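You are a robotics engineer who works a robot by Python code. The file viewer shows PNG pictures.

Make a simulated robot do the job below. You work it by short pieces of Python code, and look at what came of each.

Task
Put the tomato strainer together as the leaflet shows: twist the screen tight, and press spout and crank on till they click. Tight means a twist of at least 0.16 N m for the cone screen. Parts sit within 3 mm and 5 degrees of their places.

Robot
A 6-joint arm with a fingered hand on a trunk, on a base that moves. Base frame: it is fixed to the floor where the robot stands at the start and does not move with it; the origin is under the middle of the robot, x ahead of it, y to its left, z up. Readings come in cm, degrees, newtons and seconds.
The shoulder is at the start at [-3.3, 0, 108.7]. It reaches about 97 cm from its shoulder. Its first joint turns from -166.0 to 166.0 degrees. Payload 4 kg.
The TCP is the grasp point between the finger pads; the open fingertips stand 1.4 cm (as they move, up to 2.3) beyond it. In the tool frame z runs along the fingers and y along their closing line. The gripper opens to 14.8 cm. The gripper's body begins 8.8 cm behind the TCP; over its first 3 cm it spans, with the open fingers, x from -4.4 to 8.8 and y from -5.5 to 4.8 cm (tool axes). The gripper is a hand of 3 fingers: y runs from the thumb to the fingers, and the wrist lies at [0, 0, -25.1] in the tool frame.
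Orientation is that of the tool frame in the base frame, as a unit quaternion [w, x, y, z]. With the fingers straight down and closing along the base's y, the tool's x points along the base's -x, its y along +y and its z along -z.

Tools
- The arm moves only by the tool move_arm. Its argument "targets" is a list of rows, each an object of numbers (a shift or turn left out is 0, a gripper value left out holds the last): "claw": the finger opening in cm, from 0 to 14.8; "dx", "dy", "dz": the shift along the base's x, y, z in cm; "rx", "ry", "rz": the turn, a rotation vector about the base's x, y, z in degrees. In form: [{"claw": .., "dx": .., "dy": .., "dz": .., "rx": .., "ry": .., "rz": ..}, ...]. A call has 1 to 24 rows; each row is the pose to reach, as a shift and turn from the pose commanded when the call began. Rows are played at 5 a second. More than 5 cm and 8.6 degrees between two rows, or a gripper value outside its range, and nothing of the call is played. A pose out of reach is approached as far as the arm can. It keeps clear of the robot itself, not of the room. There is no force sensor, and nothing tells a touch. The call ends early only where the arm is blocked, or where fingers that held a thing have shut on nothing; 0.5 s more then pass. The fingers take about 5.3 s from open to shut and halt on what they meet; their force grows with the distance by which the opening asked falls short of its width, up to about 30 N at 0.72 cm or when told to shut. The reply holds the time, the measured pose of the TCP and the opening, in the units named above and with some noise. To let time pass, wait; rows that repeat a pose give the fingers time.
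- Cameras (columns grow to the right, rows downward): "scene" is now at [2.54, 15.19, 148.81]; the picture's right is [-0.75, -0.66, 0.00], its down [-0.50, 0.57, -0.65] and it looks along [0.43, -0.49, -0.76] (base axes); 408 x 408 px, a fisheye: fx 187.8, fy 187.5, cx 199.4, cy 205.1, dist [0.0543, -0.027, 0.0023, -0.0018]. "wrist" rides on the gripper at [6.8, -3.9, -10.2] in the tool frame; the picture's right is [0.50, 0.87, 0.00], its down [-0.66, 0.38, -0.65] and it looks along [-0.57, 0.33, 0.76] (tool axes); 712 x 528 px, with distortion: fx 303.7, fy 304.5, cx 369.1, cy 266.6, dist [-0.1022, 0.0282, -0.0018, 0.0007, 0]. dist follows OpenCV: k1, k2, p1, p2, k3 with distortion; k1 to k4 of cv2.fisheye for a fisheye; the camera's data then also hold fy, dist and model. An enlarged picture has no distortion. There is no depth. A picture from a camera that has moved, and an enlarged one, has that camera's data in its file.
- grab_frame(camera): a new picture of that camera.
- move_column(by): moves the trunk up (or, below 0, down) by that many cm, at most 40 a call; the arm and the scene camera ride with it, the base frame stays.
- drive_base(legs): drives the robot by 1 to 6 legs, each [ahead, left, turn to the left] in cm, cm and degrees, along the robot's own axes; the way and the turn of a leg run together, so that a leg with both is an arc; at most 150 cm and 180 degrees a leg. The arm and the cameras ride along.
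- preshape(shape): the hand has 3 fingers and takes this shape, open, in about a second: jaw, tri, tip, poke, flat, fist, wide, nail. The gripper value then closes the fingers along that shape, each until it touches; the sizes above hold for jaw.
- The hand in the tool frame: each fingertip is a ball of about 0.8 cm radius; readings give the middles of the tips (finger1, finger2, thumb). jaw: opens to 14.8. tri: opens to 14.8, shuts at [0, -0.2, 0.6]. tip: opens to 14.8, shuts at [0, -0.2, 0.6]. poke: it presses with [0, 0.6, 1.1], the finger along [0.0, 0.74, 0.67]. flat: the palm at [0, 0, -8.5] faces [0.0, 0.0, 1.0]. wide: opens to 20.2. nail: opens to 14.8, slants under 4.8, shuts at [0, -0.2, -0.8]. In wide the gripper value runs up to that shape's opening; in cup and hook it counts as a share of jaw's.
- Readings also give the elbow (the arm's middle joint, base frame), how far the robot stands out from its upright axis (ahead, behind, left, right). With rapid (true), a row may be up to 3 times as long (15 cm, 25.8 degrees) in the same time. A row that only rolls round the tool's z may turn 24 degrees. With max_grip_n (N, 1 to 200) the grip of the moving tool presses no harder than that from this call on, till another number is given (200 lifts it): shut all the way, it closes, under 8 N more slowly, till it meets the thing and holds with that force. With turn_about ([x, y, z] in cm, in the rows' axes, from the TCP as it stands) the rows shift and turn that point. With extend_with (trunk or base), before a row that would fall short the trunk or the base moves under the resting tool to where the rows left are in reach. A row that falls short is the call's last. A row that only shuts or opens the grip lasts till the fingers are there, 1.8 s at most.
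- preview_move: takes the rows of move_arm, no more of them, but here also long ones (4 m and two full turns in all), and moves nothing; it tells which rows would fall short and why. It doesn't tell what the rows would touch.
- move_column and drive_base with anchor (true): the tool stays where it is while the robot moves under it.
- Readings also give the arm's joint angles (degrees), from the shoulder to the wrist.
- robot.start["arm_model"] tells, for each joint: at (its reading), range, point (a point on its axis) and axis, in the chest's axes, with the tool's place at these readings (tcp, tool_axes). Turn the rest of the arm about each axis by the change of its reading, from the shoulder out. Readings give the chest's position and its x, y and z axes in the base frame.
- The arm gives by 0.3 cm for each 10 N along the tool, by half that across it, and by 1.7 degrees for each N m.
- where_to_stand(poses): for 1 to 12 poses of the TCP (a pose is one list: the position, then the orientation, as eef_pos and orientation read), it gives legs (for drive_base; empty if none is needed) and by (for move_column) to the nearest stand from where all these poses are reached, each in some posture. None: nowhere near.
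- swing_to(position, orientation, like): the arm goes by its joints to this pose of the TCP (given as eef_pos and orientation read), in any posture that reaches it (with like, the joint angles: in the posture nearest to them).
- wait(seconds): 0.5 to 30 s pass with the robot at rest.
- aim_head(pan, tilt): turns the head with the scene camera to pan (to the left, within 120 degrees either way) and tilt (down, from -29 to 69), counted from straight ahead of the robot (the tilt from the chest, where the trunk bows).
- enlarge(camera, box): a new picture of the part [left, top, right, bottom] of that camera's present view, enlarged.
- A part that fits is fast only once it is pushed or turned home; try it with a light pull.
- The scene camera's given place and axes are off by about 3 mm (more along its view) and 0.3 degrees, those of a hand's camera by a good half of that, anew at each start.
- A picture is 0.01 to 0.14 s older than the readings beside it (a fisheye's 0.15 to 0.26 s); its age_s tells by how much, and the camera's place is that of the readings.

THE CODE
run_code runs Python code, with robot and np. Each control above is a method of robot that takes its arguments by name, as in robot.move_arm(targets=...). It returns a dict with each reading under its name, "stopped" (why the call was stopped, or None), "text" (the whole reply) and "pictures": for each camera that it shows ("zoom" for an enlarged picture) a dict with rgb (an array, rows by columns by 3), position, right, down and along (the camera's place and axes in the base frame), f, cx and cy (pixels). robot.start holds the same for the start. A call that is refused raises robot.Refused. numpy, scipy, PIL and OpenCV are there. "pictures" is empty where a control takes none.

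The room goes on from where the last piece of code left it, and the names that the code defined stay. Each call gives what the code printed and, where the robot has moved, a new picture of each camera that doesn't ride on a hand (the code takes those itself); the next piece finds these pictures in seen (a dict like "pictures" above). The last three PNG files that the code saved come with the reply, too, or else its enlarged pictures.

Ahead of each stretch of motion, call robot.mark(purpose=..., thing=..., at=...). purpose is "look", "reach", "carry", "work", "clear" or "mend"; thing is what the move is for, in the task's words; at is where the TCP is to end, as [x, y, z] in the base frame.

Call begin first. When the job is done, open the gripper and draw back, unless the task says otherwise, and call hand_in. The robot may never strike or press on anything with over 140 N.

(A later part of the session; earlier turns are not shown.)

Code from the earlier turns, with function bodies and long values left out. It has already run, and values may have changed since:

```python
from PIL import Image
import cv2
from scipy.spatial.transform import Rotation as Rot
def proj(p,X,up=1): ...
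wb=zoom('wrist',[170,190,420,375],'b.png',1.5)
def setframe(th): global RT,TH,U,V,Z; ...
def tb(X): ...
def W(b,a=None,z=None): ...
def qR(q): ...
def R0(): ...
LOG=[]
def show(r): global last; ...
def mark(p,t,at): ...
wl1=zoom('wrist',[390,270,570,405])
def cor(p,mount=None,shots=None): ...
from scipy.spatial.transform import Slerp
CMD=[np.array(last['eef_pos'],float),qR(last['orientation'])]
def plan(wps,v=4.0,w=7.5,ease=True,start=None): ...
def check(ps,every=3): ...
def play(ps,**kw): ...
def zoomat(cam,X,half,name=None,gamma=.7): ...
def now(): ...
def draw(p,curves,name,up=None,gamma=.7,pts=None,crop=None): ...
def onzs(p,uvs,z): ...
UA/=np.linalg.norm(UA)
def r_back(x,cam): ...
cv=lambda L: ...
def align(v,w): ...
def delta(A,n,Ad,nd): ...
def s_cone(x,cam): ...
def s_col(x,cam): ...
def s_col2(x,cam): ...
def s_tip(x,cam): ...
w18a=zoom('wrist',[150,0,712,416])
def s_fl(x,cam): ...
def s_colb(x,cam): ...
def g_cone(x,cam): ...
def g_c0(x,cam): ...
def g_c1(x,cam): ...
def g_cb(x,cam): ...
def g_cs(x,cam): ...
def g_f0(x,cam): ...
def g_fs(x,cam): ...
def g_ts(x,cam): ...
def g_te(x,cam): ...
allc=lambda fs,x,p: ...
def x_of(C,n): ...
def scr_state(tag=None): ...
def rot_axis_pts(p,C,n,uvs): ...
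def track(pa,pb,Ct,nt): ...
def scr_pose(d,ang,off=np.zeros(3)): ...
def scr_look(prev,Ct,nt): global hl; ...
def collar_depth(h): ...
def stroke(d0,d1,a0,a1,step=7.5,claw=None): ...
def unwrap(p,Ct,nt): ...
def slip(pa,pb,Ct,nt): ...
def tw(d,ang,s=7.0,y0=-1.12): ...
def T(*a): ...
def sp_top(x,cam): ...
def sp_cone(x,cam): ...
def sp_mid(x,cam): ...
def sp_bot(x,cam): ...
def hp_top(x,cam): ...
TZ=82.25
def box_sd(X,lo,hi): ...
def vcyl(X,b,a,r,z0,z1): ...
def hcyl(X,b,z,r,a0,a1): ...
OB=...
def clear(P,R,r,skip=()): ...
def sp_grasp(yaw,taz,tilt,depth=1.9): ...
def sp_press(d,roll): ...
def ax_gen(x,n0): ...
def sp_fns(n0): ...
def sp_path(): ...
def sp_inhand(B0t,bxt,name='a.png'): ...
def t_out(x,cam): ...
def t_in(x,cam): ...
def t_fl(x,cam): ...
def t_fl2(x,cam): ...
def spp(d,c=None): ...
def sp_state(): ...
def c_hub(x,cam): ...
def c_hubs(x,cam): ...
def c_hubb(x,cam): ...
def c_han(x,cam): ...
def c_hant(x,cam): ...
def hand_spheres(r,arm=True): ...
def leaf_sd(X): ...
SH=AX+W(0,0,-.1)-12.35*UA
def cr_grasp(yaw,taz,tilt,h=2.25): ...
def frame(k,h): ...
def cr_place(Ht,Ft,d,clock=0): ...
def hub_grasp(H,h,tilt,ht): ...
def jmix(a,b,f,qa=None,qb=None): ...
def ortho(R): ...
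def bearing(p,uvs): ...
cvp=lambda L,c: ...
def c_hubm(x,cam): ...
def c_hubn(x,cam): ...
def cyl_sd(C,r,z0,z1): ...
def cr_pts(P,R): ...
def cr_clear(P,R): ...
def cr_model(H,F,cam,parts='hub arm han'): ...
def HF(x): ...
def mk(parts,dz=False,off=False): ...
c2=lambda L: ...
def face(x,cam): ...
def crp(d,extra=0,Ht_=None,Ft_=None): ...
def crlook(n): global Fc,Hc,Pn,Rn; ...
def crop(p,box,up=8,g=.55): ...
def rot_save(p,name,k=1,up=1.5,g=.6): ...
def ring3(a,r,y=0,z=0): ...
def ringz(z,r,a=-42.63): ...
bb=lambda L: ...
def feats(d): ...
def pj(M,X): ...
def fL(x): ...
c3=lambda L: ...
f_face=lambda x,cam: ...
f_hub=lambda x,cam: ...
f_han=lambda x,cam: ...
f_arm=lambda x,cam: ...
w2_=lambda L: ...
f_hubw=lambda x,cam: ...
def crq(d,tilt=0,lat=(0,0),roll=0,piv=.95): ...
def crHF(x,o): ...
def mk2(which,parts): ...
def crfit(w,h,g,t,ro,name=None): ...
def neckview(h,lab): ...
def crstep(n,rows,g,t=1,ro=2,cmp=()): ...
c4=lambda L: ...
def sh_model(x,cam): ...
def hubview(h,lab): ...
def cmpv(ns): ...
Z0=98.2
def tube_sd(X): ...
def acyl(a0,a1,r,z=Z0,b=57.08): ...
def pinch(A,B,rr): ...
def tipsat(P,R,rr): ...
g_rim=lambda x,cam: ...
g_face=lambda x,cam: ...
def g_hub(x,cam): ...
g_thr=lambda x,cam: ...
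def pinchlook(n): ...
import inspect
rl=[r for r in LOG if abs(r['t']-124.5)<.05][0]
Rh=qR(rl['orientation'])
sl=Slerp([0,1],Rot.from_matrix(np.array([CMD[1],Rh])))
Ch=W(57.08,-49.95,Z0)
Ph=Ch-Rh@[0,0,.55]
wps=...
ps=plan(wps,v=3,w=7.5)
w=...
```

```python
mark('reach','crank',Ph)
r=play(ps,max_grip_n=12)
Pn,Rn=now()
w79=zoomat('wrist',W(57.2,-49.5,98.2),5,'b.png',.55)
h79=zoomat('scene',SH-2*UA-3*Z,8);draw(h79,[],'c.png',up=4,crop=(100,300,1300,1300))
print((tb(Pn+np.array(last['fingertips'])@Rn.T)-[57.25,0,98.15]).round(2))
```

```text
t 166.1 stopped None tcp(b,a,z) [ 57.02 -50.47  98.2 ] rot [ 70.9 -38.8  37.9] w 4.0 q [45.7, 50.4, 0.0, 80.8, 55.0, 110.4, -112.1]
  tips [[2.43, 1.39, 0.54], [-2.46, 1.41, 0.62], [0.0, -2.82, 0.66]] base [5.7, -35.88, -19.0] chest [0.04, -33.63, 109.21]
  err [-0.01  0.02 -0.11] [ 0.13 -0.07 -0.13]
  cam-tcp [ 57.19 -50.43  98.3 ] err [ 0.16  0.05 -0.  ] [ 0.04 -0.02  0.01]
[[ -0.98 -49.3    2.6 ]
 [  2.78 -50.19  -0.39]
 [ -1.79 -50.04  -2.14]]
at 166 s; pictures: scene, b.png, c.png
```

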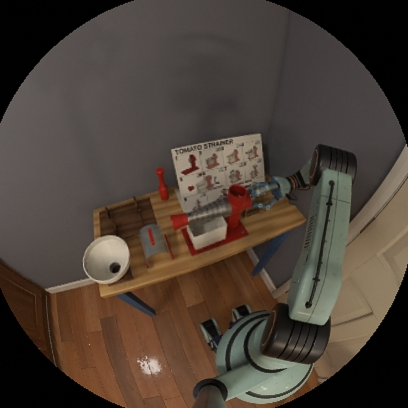

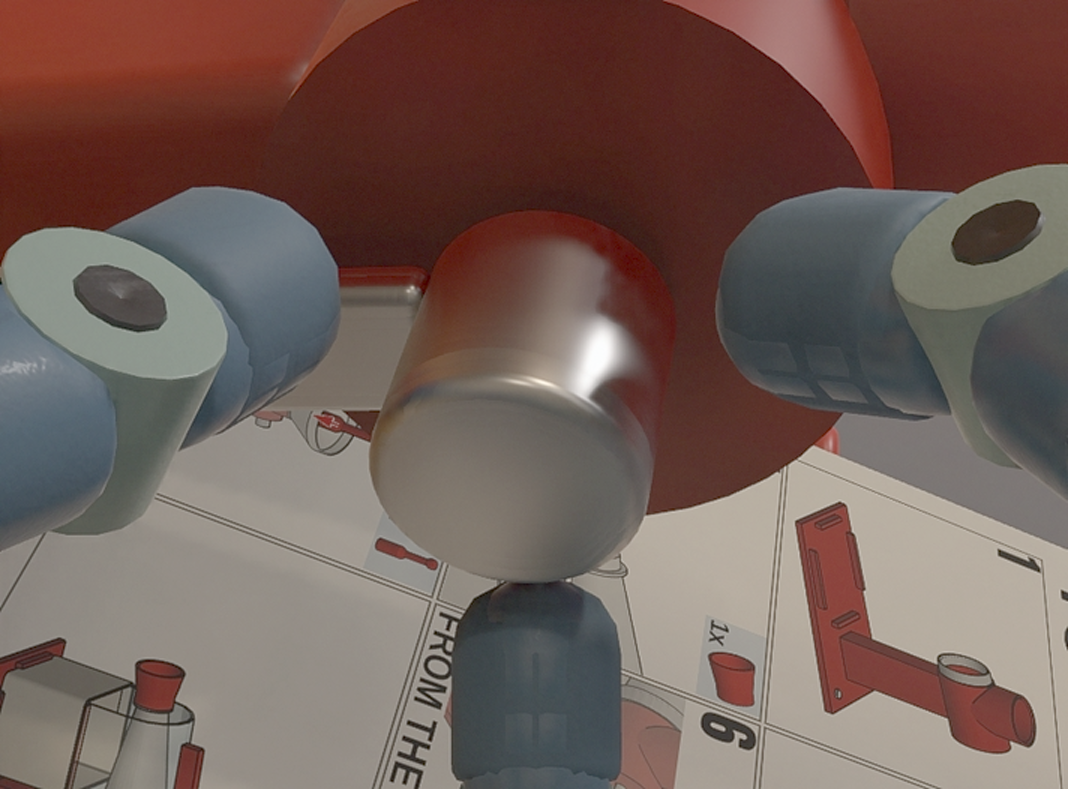

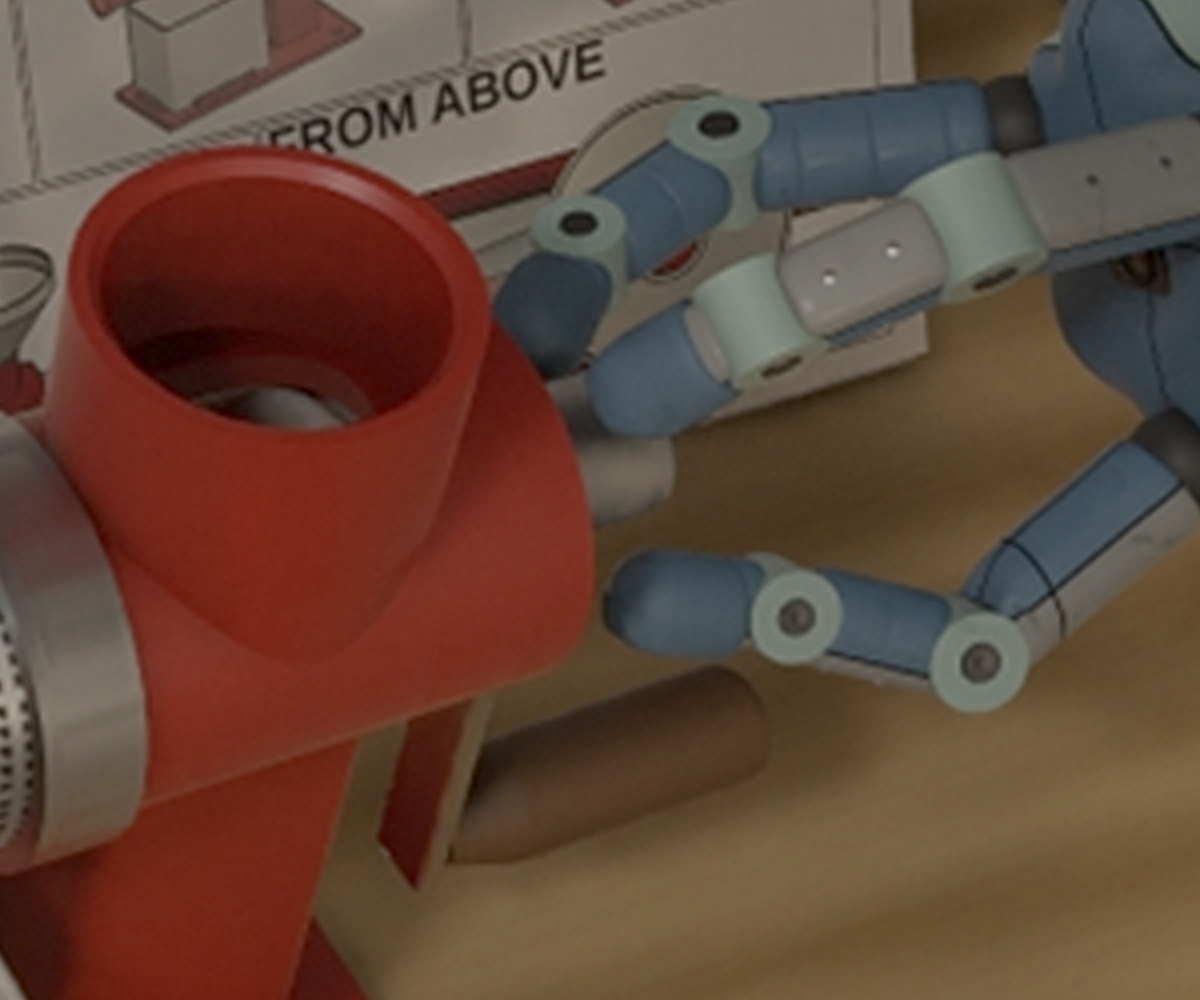

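```python
mark('work','crank',Ph-.4*UA)
r=play([(Ph,Rh,0.0)],max_grip_n=12)
now();h80=zoomat('scene',SH-2*UA-3*Z,8);w80=zoomat('wrist',W(57.2,-49.5,98.2),5)
r=play([(Ph-.2*UA,Rh,0.0),(Ph-.4*UA,Rh,0.0)])
now();h81=zoomat('scene',SH-2*UA-3*Z,8);w81=zoomat('wrist',W(57.2,-49.5,98.2),5,'b.png',.55)
def hv(p,t):
    im=draw(p,[],None,up=8,crop=(900,1700,1900,2500)).copy();cv2.putText(im,t,(5,25),0,.9,(0,255,0),2)
    for x in range(0,1000,100): cv2.line(im,(x,0),(x,800),(0,255,0),1)
    return im[150:750]
Image.fromarray(np.vstack([hv(h79,'79'),hv(h80,'80'),hv(h81,'81')])).resize((700,1260)).save('a.png')
```

```text
t 167.4 stopped None tcp(b,a,z) [ 57.06 -50.36  98.19] rot [ 70.8 -38.6  38. ] w 2.16 q [45.6, 50.3, 0.0, 81.0, 55.0, 110.3, -112.1]
  tips [[1.53, 0.77, 0.51], [-1.65, 1.03, 0.59], [-0.02, -1.77, 0.63]] base [5.7, -35.88, -19.0] chest [0.04, -33.62, 109.2]
  err [ 0.03  0.13 -0.12] [0. 0. 0.]
  cam-tcp [ 57.21 -50.54  98.17] err [ 0.19 -0.06 -0.14] [-0.03  0.04 -0.09]
t 168.3 stopped None tcp(b,a,z) [ 57.03 -50.59  98.16] rot [ 71.  -38.4  38.1] w 2.01 q [45.7, 50.5, 0.0, 80.3, 55.0, 110.6, -111.7]
  tips [[1.53, 0.77, 0.51], [-1.62, 0.95, 0.58], [-0.02, -1.77, 0.63]] base [5.7, -35.87, -19.0] chest [0.05, -33.57, 109.2]
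  err [ 0.01  0.3  -0.15] [0.07 0.11 0.22]
  cam-tcp [ 57.2  -50.73  98.24] err [ 0.17  0.16 -0.07] [0.01 0.01 0.06]
at 168 s; pictures: scene, b.png, a.png
```

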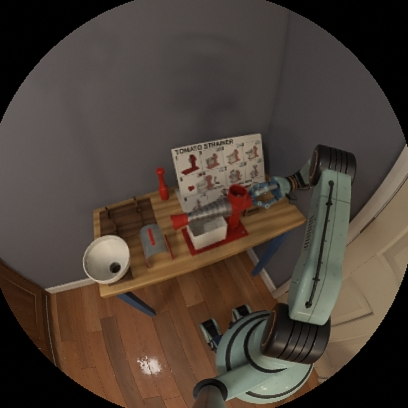

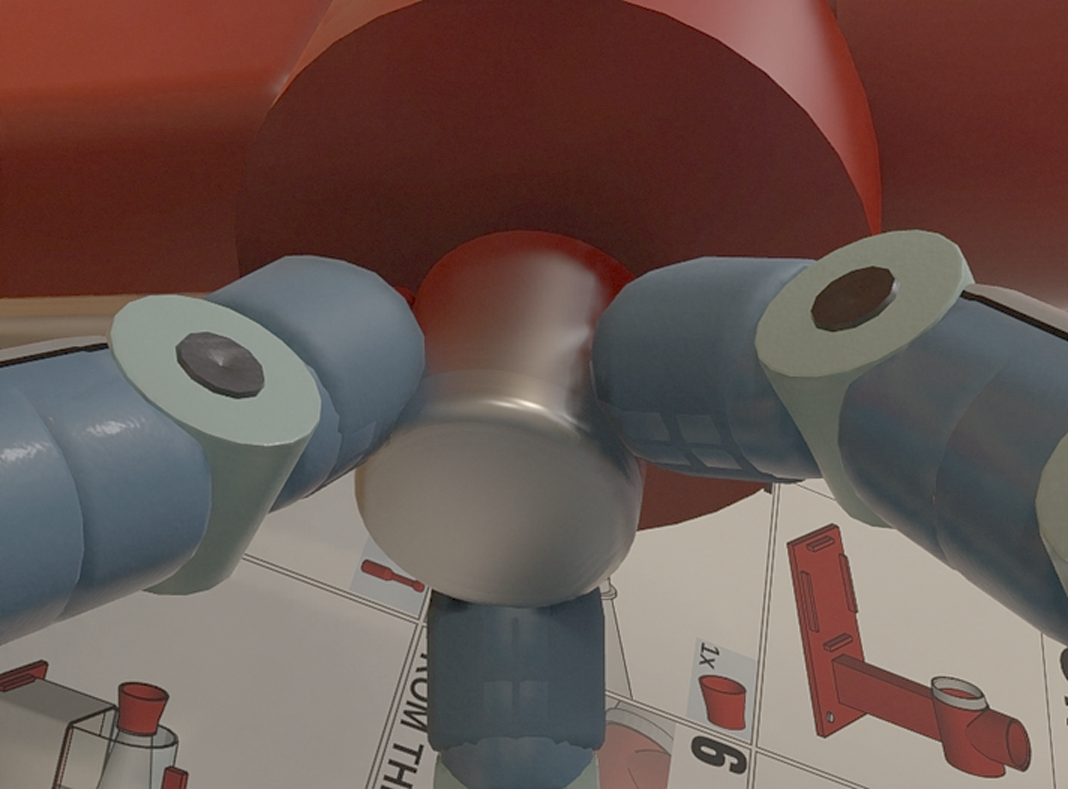

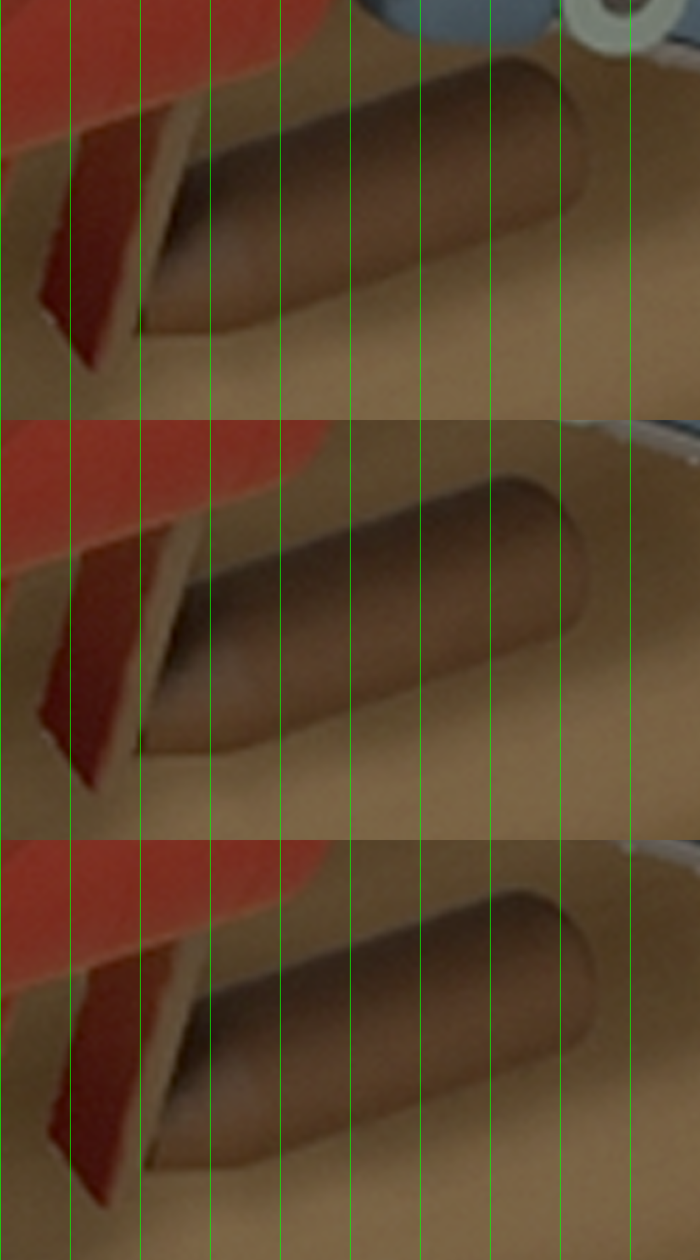

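```python
def reg(p0,p1,box):
    g=lambda p:cv2.GaussianBlur(cv2.resize(p['rgb'],None,fx=4,fy=4,interpolation=cv2.INTER_CUBIC).astype(np.float32),(0,0),2)
    A=g(p0);B=g(p1);l,t,r_,b_=box;m=60
    res=cv2.matchTemplate(B[t-m:b_+m,l-m:r_+m],A[t:b_,l:r_],cv2.TM_CCOEFF_NORMED);y,x=np.unravel_index(res.argmax(),res.shape)
    sx=(res[y,x-1]-res[y,x+1])/(2*(res[y,x-1]-2*res[y,x]+res[y,x+1]));sy=(res[y-1,x]-res[y+1,x])/(2*(res[y-1,x]-2*res[y,x]+res[y+1,x]))
    return np.array([x-m+sx,y-m+sy])
Bbody=(200,420,640,1080);Bhand=(450,1050,900,1220);Baug=(330,675,480,725)
Xh=W(57.2,-52,88.2);J=np.stack([(proj(cor(h79),Xh+d,4)-proj(cor(h79),Xh,4))[0] for d in (V,U)],1)
def crshift(p):
    d0=reg(h79,p,Bbody);d=reg(h79,p,Bhand)-d0;return np.linalg.solve(J,d).round(3),(reg(h79,p,Baug)-d0).round(1)
for n in (76,78,80,81): print(n,crshift(globals()[f'h{n}']))
Xg=W(57.2,-42.6,100.4);print((proj(cor(h79),Xg+U,4)-proj(cor(h79),Xg,4)))
cmpv([79,80,81])
```

```text
76 (array([ 0.025, -0.017]), array([-14.5, -26.4]))
78 (array([ 0.009, -0.01 ]), array([0.1, 0. ]))
80 (array([-0.004,  0.001]), array([ 0.1, -0.1]))
81 (array([ 0.013, -0.137]), array([ 4.8, -1.5]))
[[-54.902  17.625]]
at 168 s; pictures: a.png
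```

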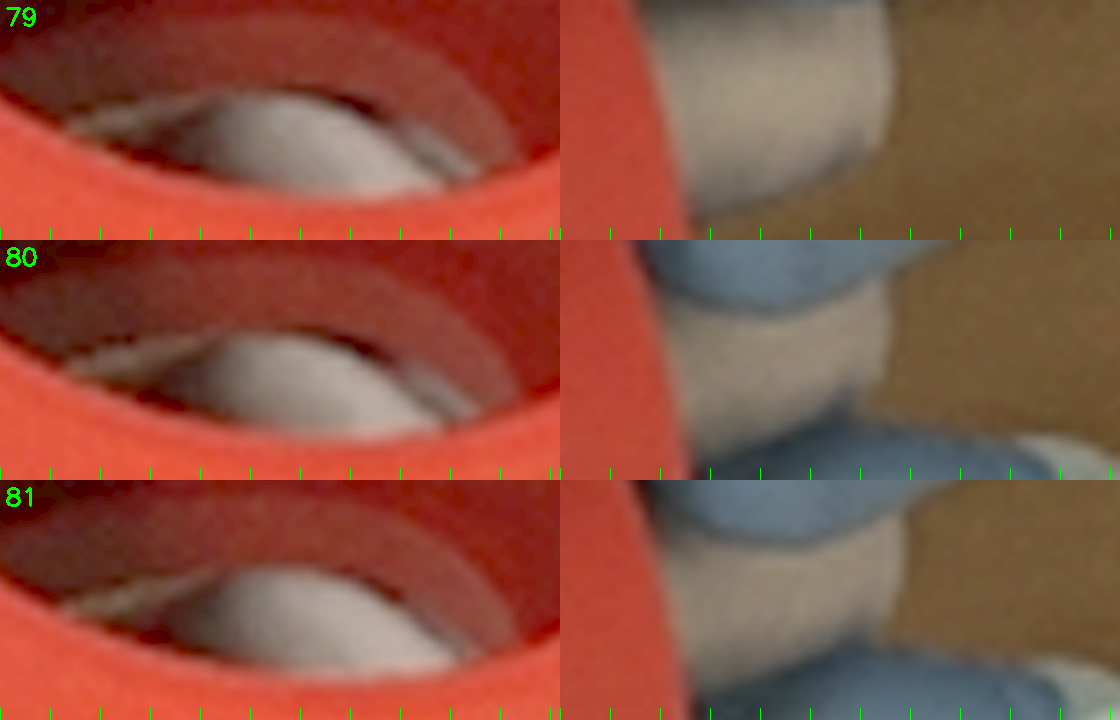

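```python
mark('work','crank',Ph-.55*UA)
r=play([(Ph-.55*UA,Rh,0.0)])
now();h82=zoomat('scene',SH-2*UA-3*Z,8);w82=zoomat('wrist',W(57.2,-49.5,98.2),5)
print(crshift(h82));cmpv([80,81,82])
```

```text
t 168.7 stopped None tcp(b,a,z) [ 57.01 -50.62  98.13] rot [ 71.  -38.4  38.1] w 2.03 q [45.8, 50.6, 0.0, 80.3, 55.0, 110.7, -111.8]
  tips [[1.53, 0.77, 0.51], [-1.7, 1.03, 0.57], [-0.02, -1.77, 0.63]] base [5.7, -35.88, -19.0] chest [0.07, -33.4, 109.14]
  err [-0.02  0.42 -0.18] [0.07 0.11 0.22]
  cam-tcp [ 57.17 -50.76  98.21] err [ 0.14  0.28 -0.1 ] [0.04 0.   0.06]
(array([ 0.023, -0.154]), array([ 5. , -1.6]))
at 169 s; pictures: scene, a.png
```

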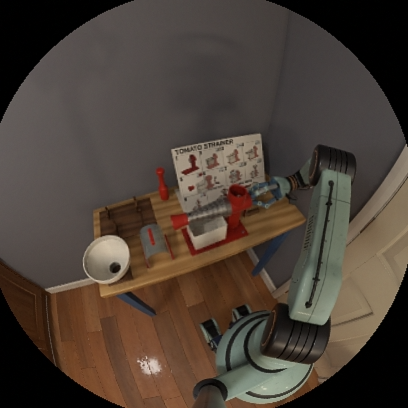

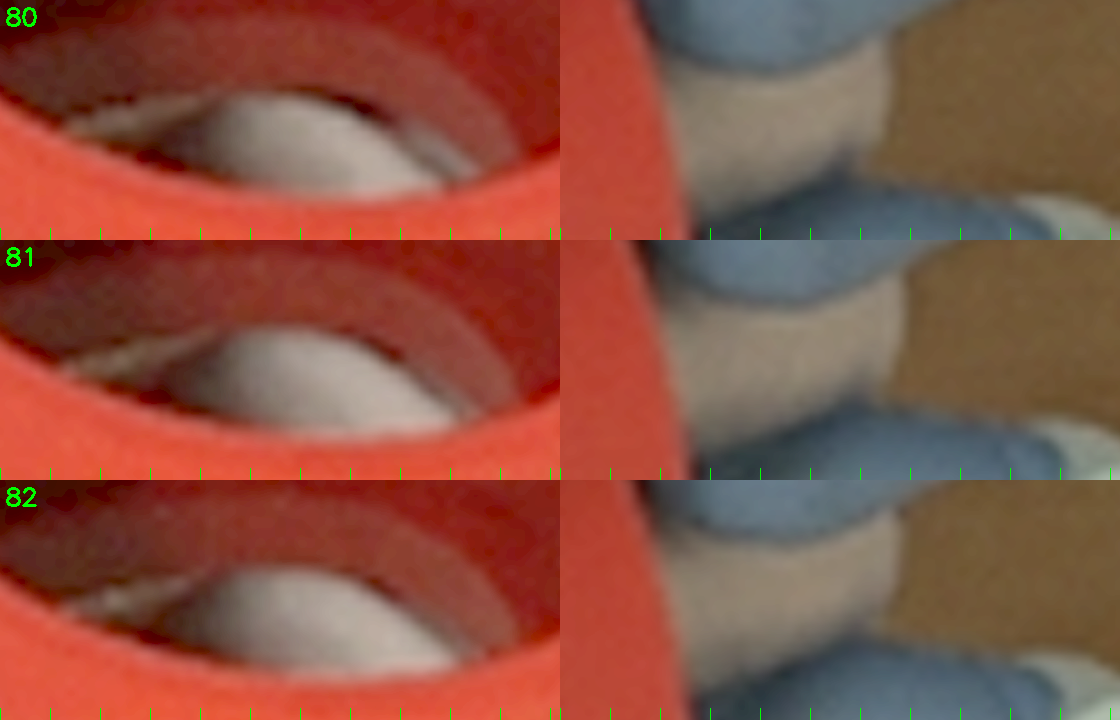

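```python
g1=zoomat('scene',W(57.5,-11.2,89),10,'a.png')
hp2=zoomat('scene',W(54.65,5.7,91),12,'b.png')
pl2=zoomat('scene',W(84.2,-22,91),11,'c.png')
cands=[]
for k,v in list(globals().items()):
    if isinstance(v,dict) and 'rgb' in v and 'position' in v:
        try:
            X=W(57.5,-11.2,92);uv=proj(cor(v),X)[0];H,Wd=v['rgb'].shape[:2];d=(X-np.array(v['position']))
            if 0<uv[0]<Wd and 0<uv[1]<H and d@v['along']>0: cands.append((k,tb(np.array(v['position'])).round(0).tolist(),round(v['f']/np.linalg.norm(d),1),uv.round(0).tolist(),(Wd,H)))
        except Exception as e: pass
for c in cands: print(c)
```

```text
('z0', [-2.0, 15.0, 149.0], np.float64(4.0), [158.0, 251.0], (408, 408))
('w0', [20.0, -29.0, 133.0], np.float64(5.2), [283.0, 277.0], (712, 528))
('za', [-2.0, 15.0, 149.0], np.float64(1.7), [78.0, 70.0], (408, 408))
('s0', [-2.0, 15.0, 149.0], np.float64(2.2), [183.0, 179.0], (408, 408))
('sa', [-2.0, 15.0, 149.0], np.float64(11.8), [381.0, 214.0], (408, 408))
('sb', [-2.0, 15.0, 149.0], np.float64(12.0), [175.0, 310.0], (408, 408))
('wb', [20.0, -29.0, 133.0], np.float64(14.0), [337.0, 244.0], (712, 526))
('s1', [22.0, -14.0, 149.0], np.float64(2.8), [152.0, 240.0], (408, 408))
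('w1', [26.0, -66.0, 133.0], np.float64(4.0), [514.0, 327.0], (712, 528))
('lf1', [22.0, -14.0, 149.0], np.float64(13.5), [378.0, 323.0], (408, 408))
('wp1', [26.0, -66.0, 133.0], np.float64(14.2), [694.0, 442.0], (712, 526))
('wl1', [26.0, -66.0, 133.0], np.float64(14.7), [470.0, 215.0], (712, 526))
('lf2', [22.0, -14.0, 149.0], np.float64(14.0), [379.0, 339.0], (408, 408))
('h11', [22.0, -14.0, 149.0], np.float64(11.4), [28.0, 296.0], (408, 408))
('h11a', [22.0, -14.0, 149.0], np.float64(13.5), [40.0, 299.0], (408, 408))
('w18', [56.0, -10.0, 109.0], np.float64(17.3), [432.0, 108.0], (712, 528))
('h18', [22.0, -14.0, 149.0], np.float64(10.4), [103.0, 266.0], (408, 408))
('h18a', [22.0, -14.0, 149.0], np.float64(15.5), [160.0, 265.0], (408, 408))
('w18a', [56.0, -10.0, 109.0], np.float64(20.0), [352.0, 148.0], (712, 526))
('h34', [22.0, -14.0, 149.0], np.float64(16.0), [122.0, 403.0], (408, 408))
('w35f', [53.0, -9.0, 108.0], np.float64(18.4), [634.0, 236.0], (712, 528))
('w36f', [50.0, -10.0, 104.0], np.float64(21.7), [552.0, 412.0], (712, 528))
('g1', [22.0, -14.0, 149.0], np.float64(14.9), [210.0, 166.0], (408, 408))
('s44', [22.0, -14.0, 149.0], np.float64(2.8), [152.0, 240.0], (408, 408))
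('w47f', [48.0, -61.0, 105.0], np.float64(5.9), [474.0, 23.0], (712, 528))
('w50f', [48.0, -59.0, 101.0], np.float64(6.2), [373.0, 52.0], (712, 528))
('wf', [48.0, -59.0, 101.0], np.float64(6.1), [374.0, 52.0], (712, 528))
('w74', [52.0, -51.0, 116.0], np.float64(6.5), [662.0, 106.0], (712, 528))
at 169 s; pictures: a.png, b.png, c.png
```

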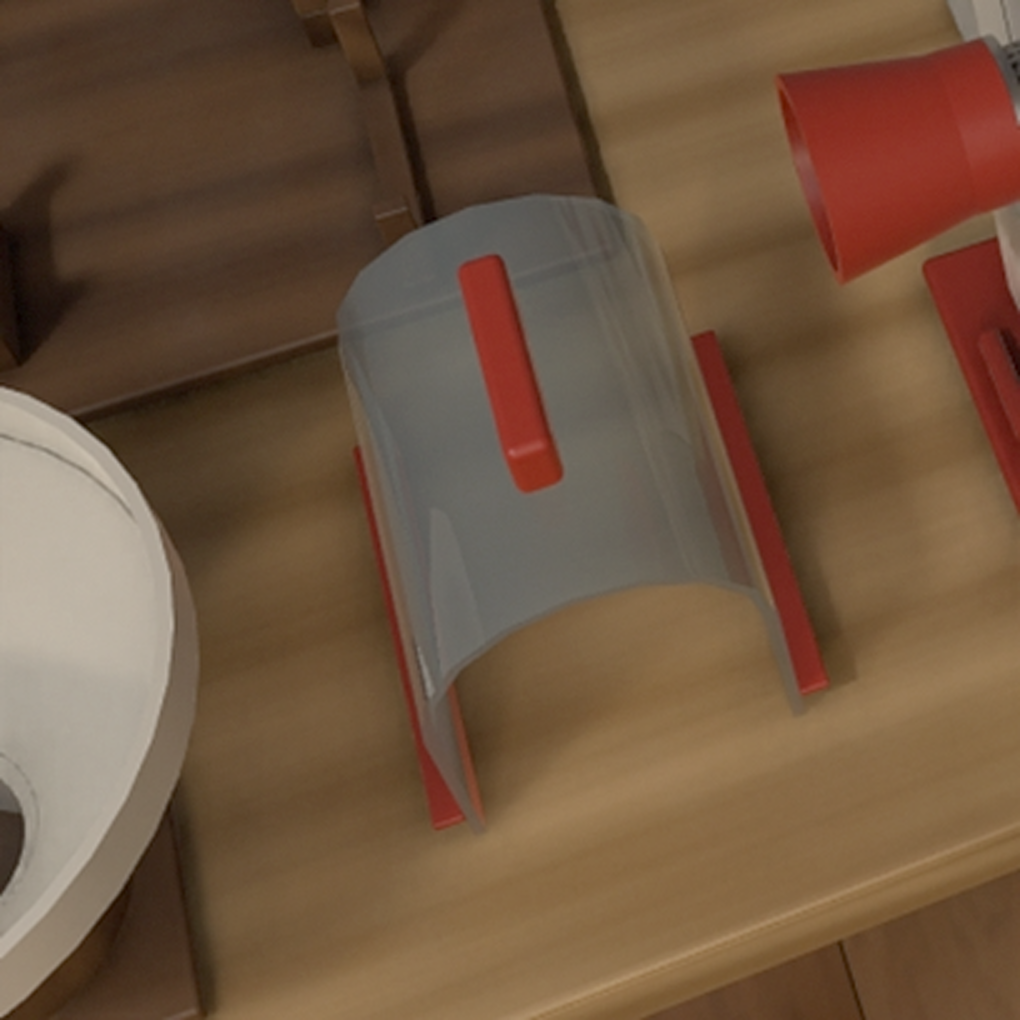

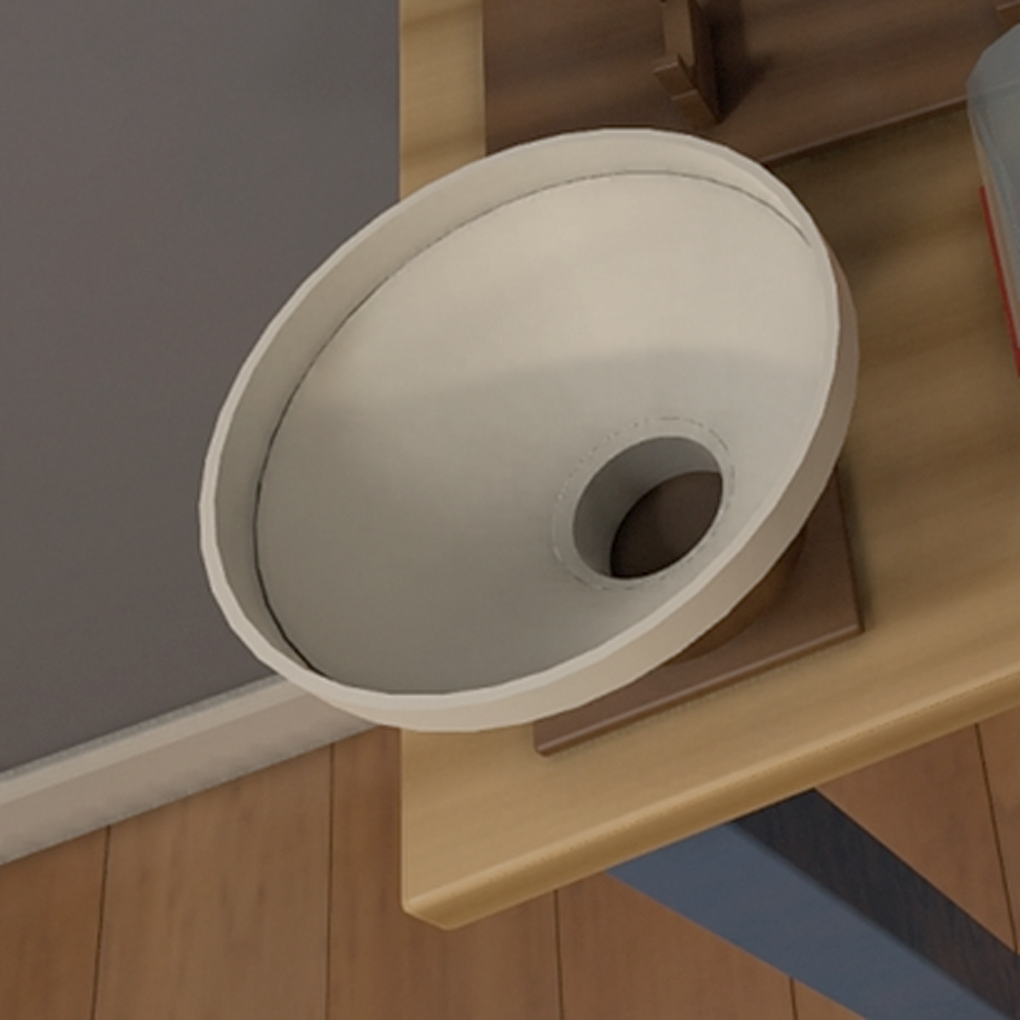

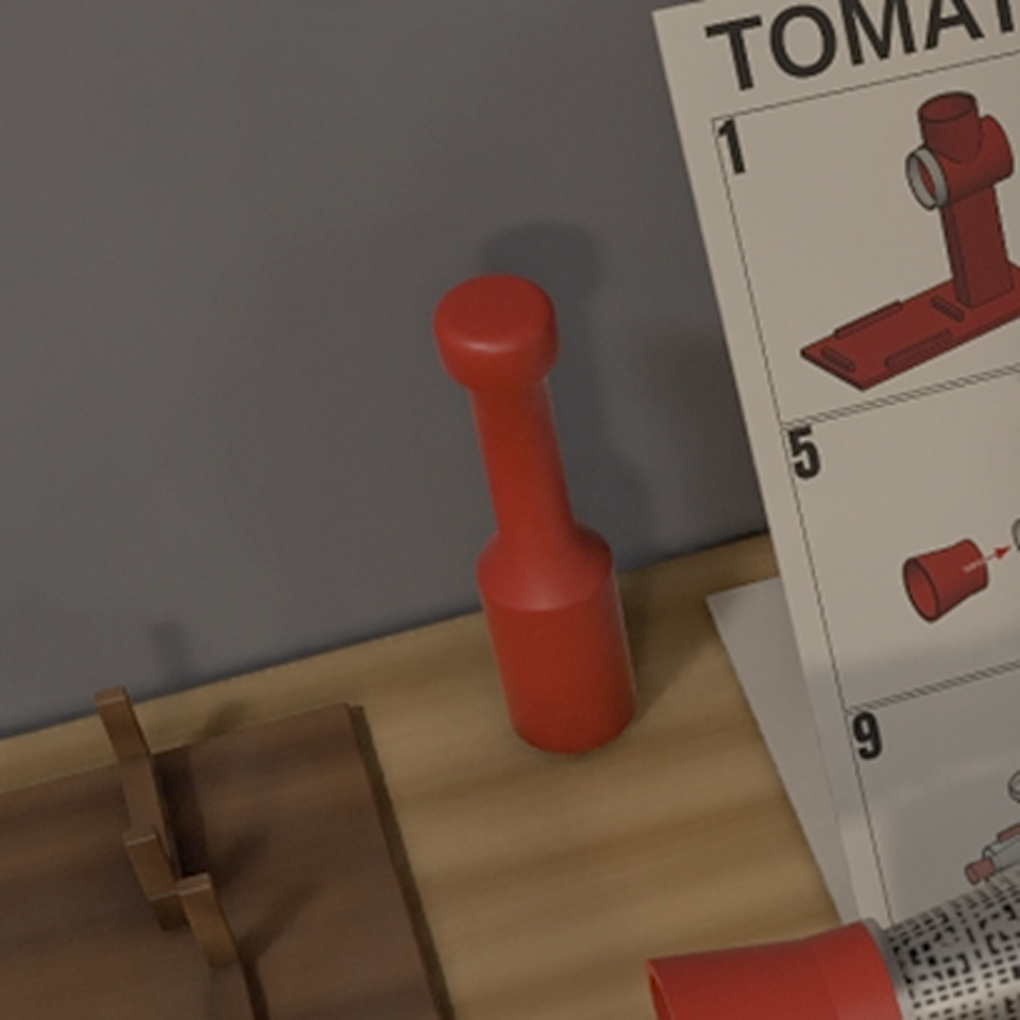

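```python
draw(w18a,[],'a.png');draw(wl1,[],'b.png');draw(wb,[],'c.png')
```

```text
at 169 s; pictures: a.png, b.png, c.png
```

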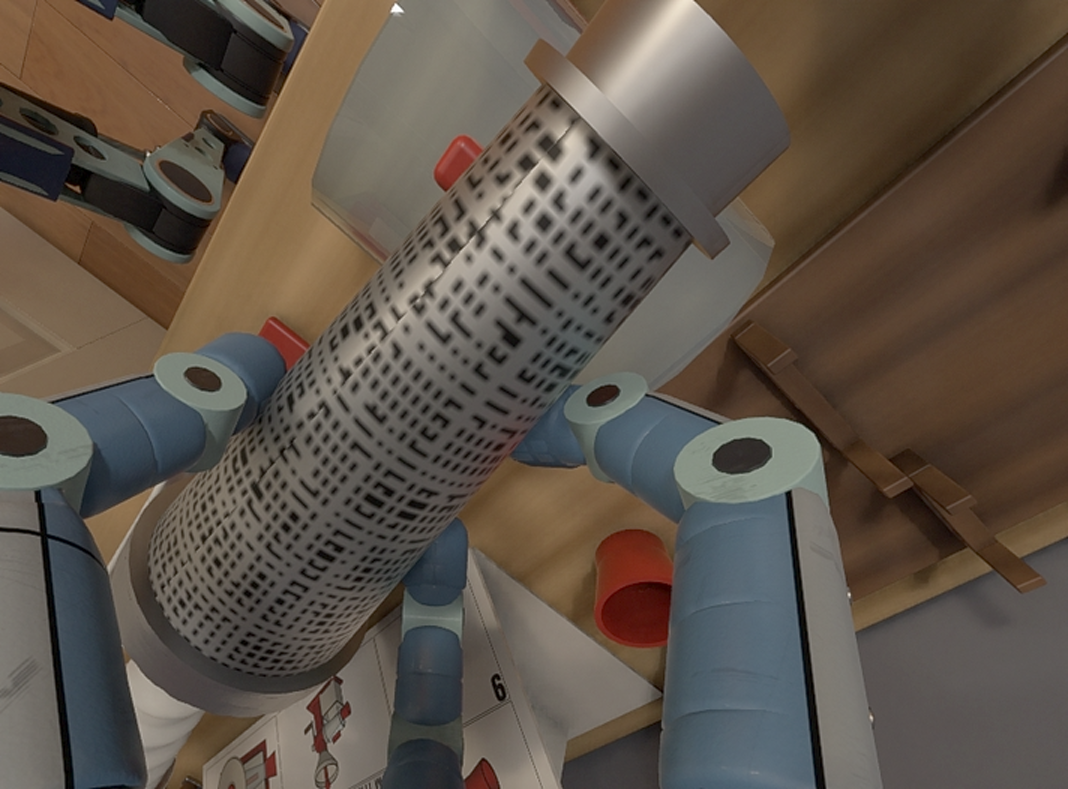

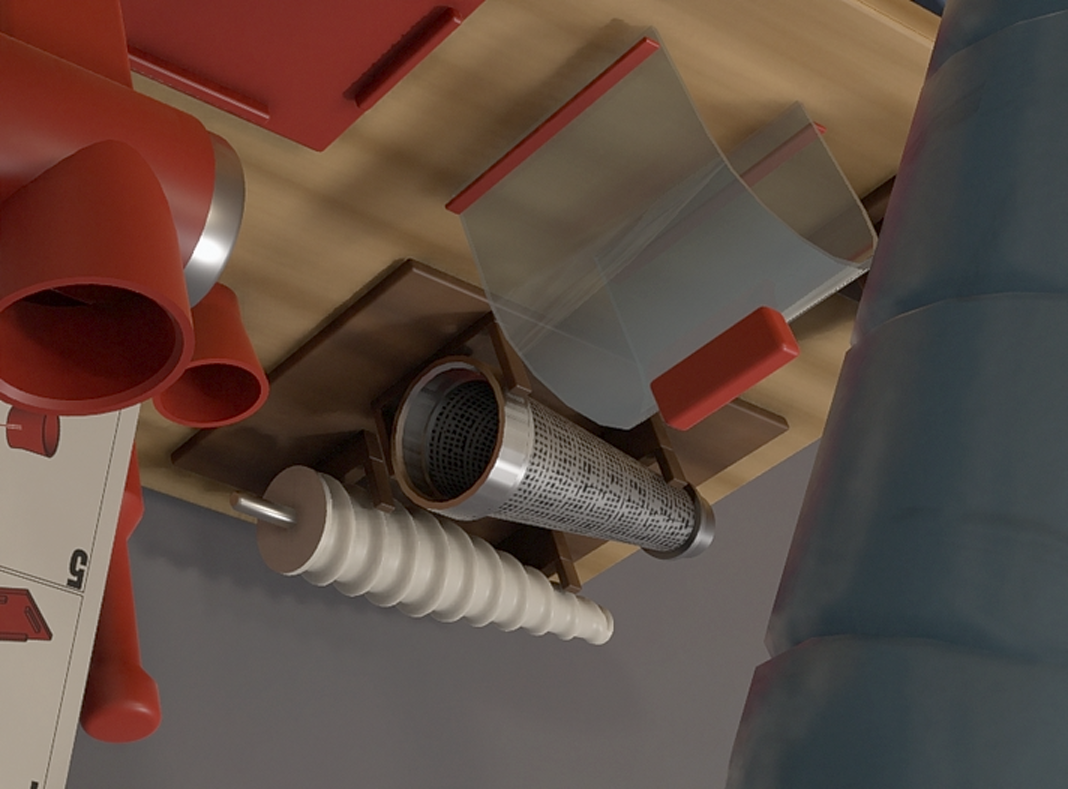

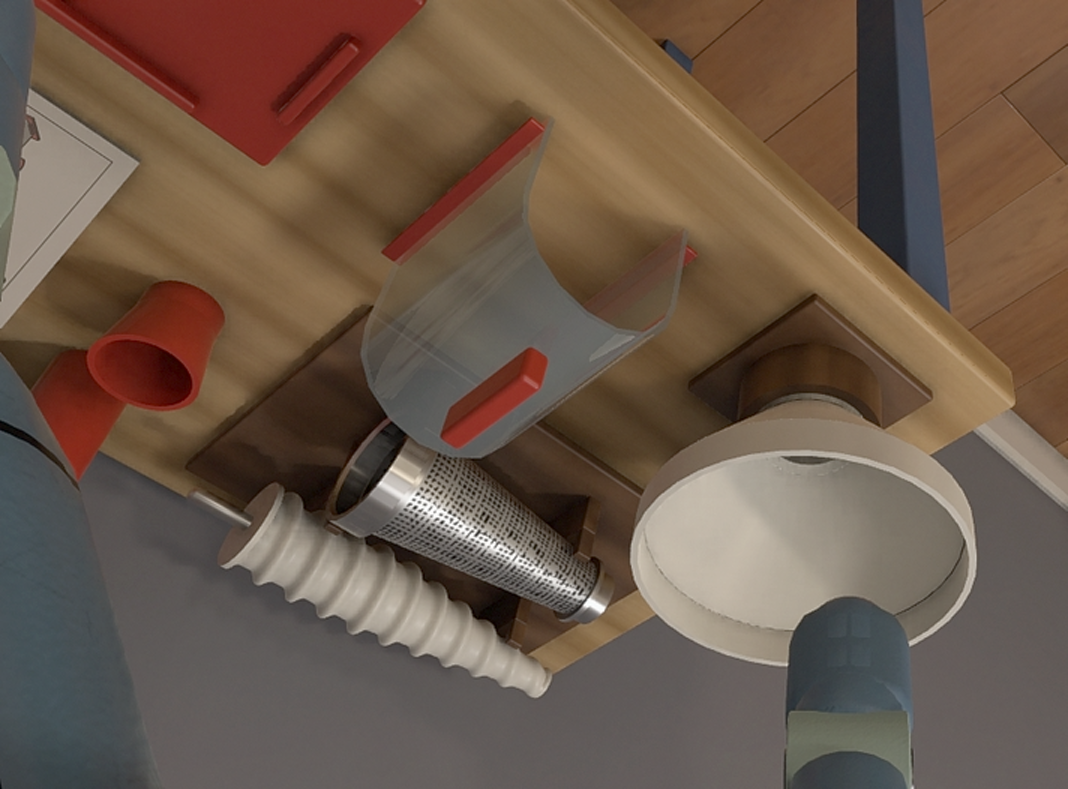

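```python
print('flange R front outer');T((g1,(828,684)),(wl1,(646,38)),(wb,(531,119)))
print('flange R back outer');T((g1,(714,331)),(wl1,(446,208)),(wb,(383,253)))
print('flange L front outer');T((g1,(434,826)),(wl1,(827,131)),(wb,(697,255)))
print('leg R front bottom');T((g1,(800,714)),(wl1,(652,26)),(wb,(551,119)))
print('leg L front bottom');T((g1,(480,833)),(wl1,(798,103)),(wb,(683,230)))
print('handle top front');T((g1,(528,452)),(wl1,(792,349)),(wb,(533,382)))
print('handle top back');T((g1,(480,259)),(wl1,(675,427)),(wb,(448,443)))
print('handle bottom front');T((g1,(543,487)),(wl1,(771,308)),(wb,(539,352)))
print(onzs(g1,[(800,714),(480,833)],TZ))
def box_edges(c,h):
    out=[]
    for ax in range(3):
        o=[i for i in range(3) if i!=ax]
        for s1 in(-1,1):
            for s2 in(-1,1):
                P=np.tile(np.array(c,float),(8,1));P[:,ax]+=np.linspace(-1,1,8)*h[ax];P[:,o[0]]+=s1*h[o[0]];P[:,o[1]]+=s2*h[o[1]];out.append(P)
    return out
def guard_local(ro=4.48,leg=6.15,fl=5.3,fz=-5.0,L=6.0):
    # x along the arch axis, y across, z up; origin on the arch axis
    out=box_edges([0,0,5.55],[3.0,.55,1.1])
    t=np.linspace(0,np.pi,25)
    for s in(-1,1):
        out.append(np.r_[[[s*L,ro,-leg]],np.c_[np.full(25,s*L),ro*np.cos(t),ro*np.sin(t)],[[s*L,-ro,-leg]]])
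        out.append(np.array([[-L,s*ro,fz],[-L,s*fl,fz],[L,s*fl,fz],[L,s*ro,fz]]))
    return out
def guard_w(C,R,**k): return [C+c@R.T for c in guard_local(**k)]
Rg0=np.stack([V,U,Z],1)
Cg0=W(57.6,-11.2,TZ+6.15)
draw(g1,guard_w(Cg0,Rg0),'a.png');draw(wl1,guard_w(Cg0,Rg0),'b.png',up=3,crop=(800,0,1800,950));draw(wb,guard_w(Cg0,Rg0),'c.png',up=3,crop=(650,180,1500,980))
```

```text
flange R front outer
[ 51.65 -16.53  83.58] [0.05, 0.05, 0.04]
flange R back outer
[ 63.5  -16.61  83.65] [0.02, 0.07, 0.07]
flange L front outer
[51.73 -5.84 83.66] [0.05, 0.09, 0.12]
leg R front bottom
[ 51.67 -15.6   82.38] [0.05, 0.03, 0.04]
leg L front bottom
[51.77 -6.82 82.41] [0.13, 0.1, 0.13]
handle top front
[ 54.7  -11.18  95.  ] [0.03, 0.09, 0.05]
handle top back
[ 60.45 -11.32  95.1 ] [0.03, 0.07, 0.08]
handle bottom front
[ 54.75 -11.23  93.11] [0.03, 0.05, 0.06]
[[ 51.67 -15.58  82.25]
 [ 51.74  -6.72  82.25]]
at 169 s; pictures: a.png, b.png, c.png
```

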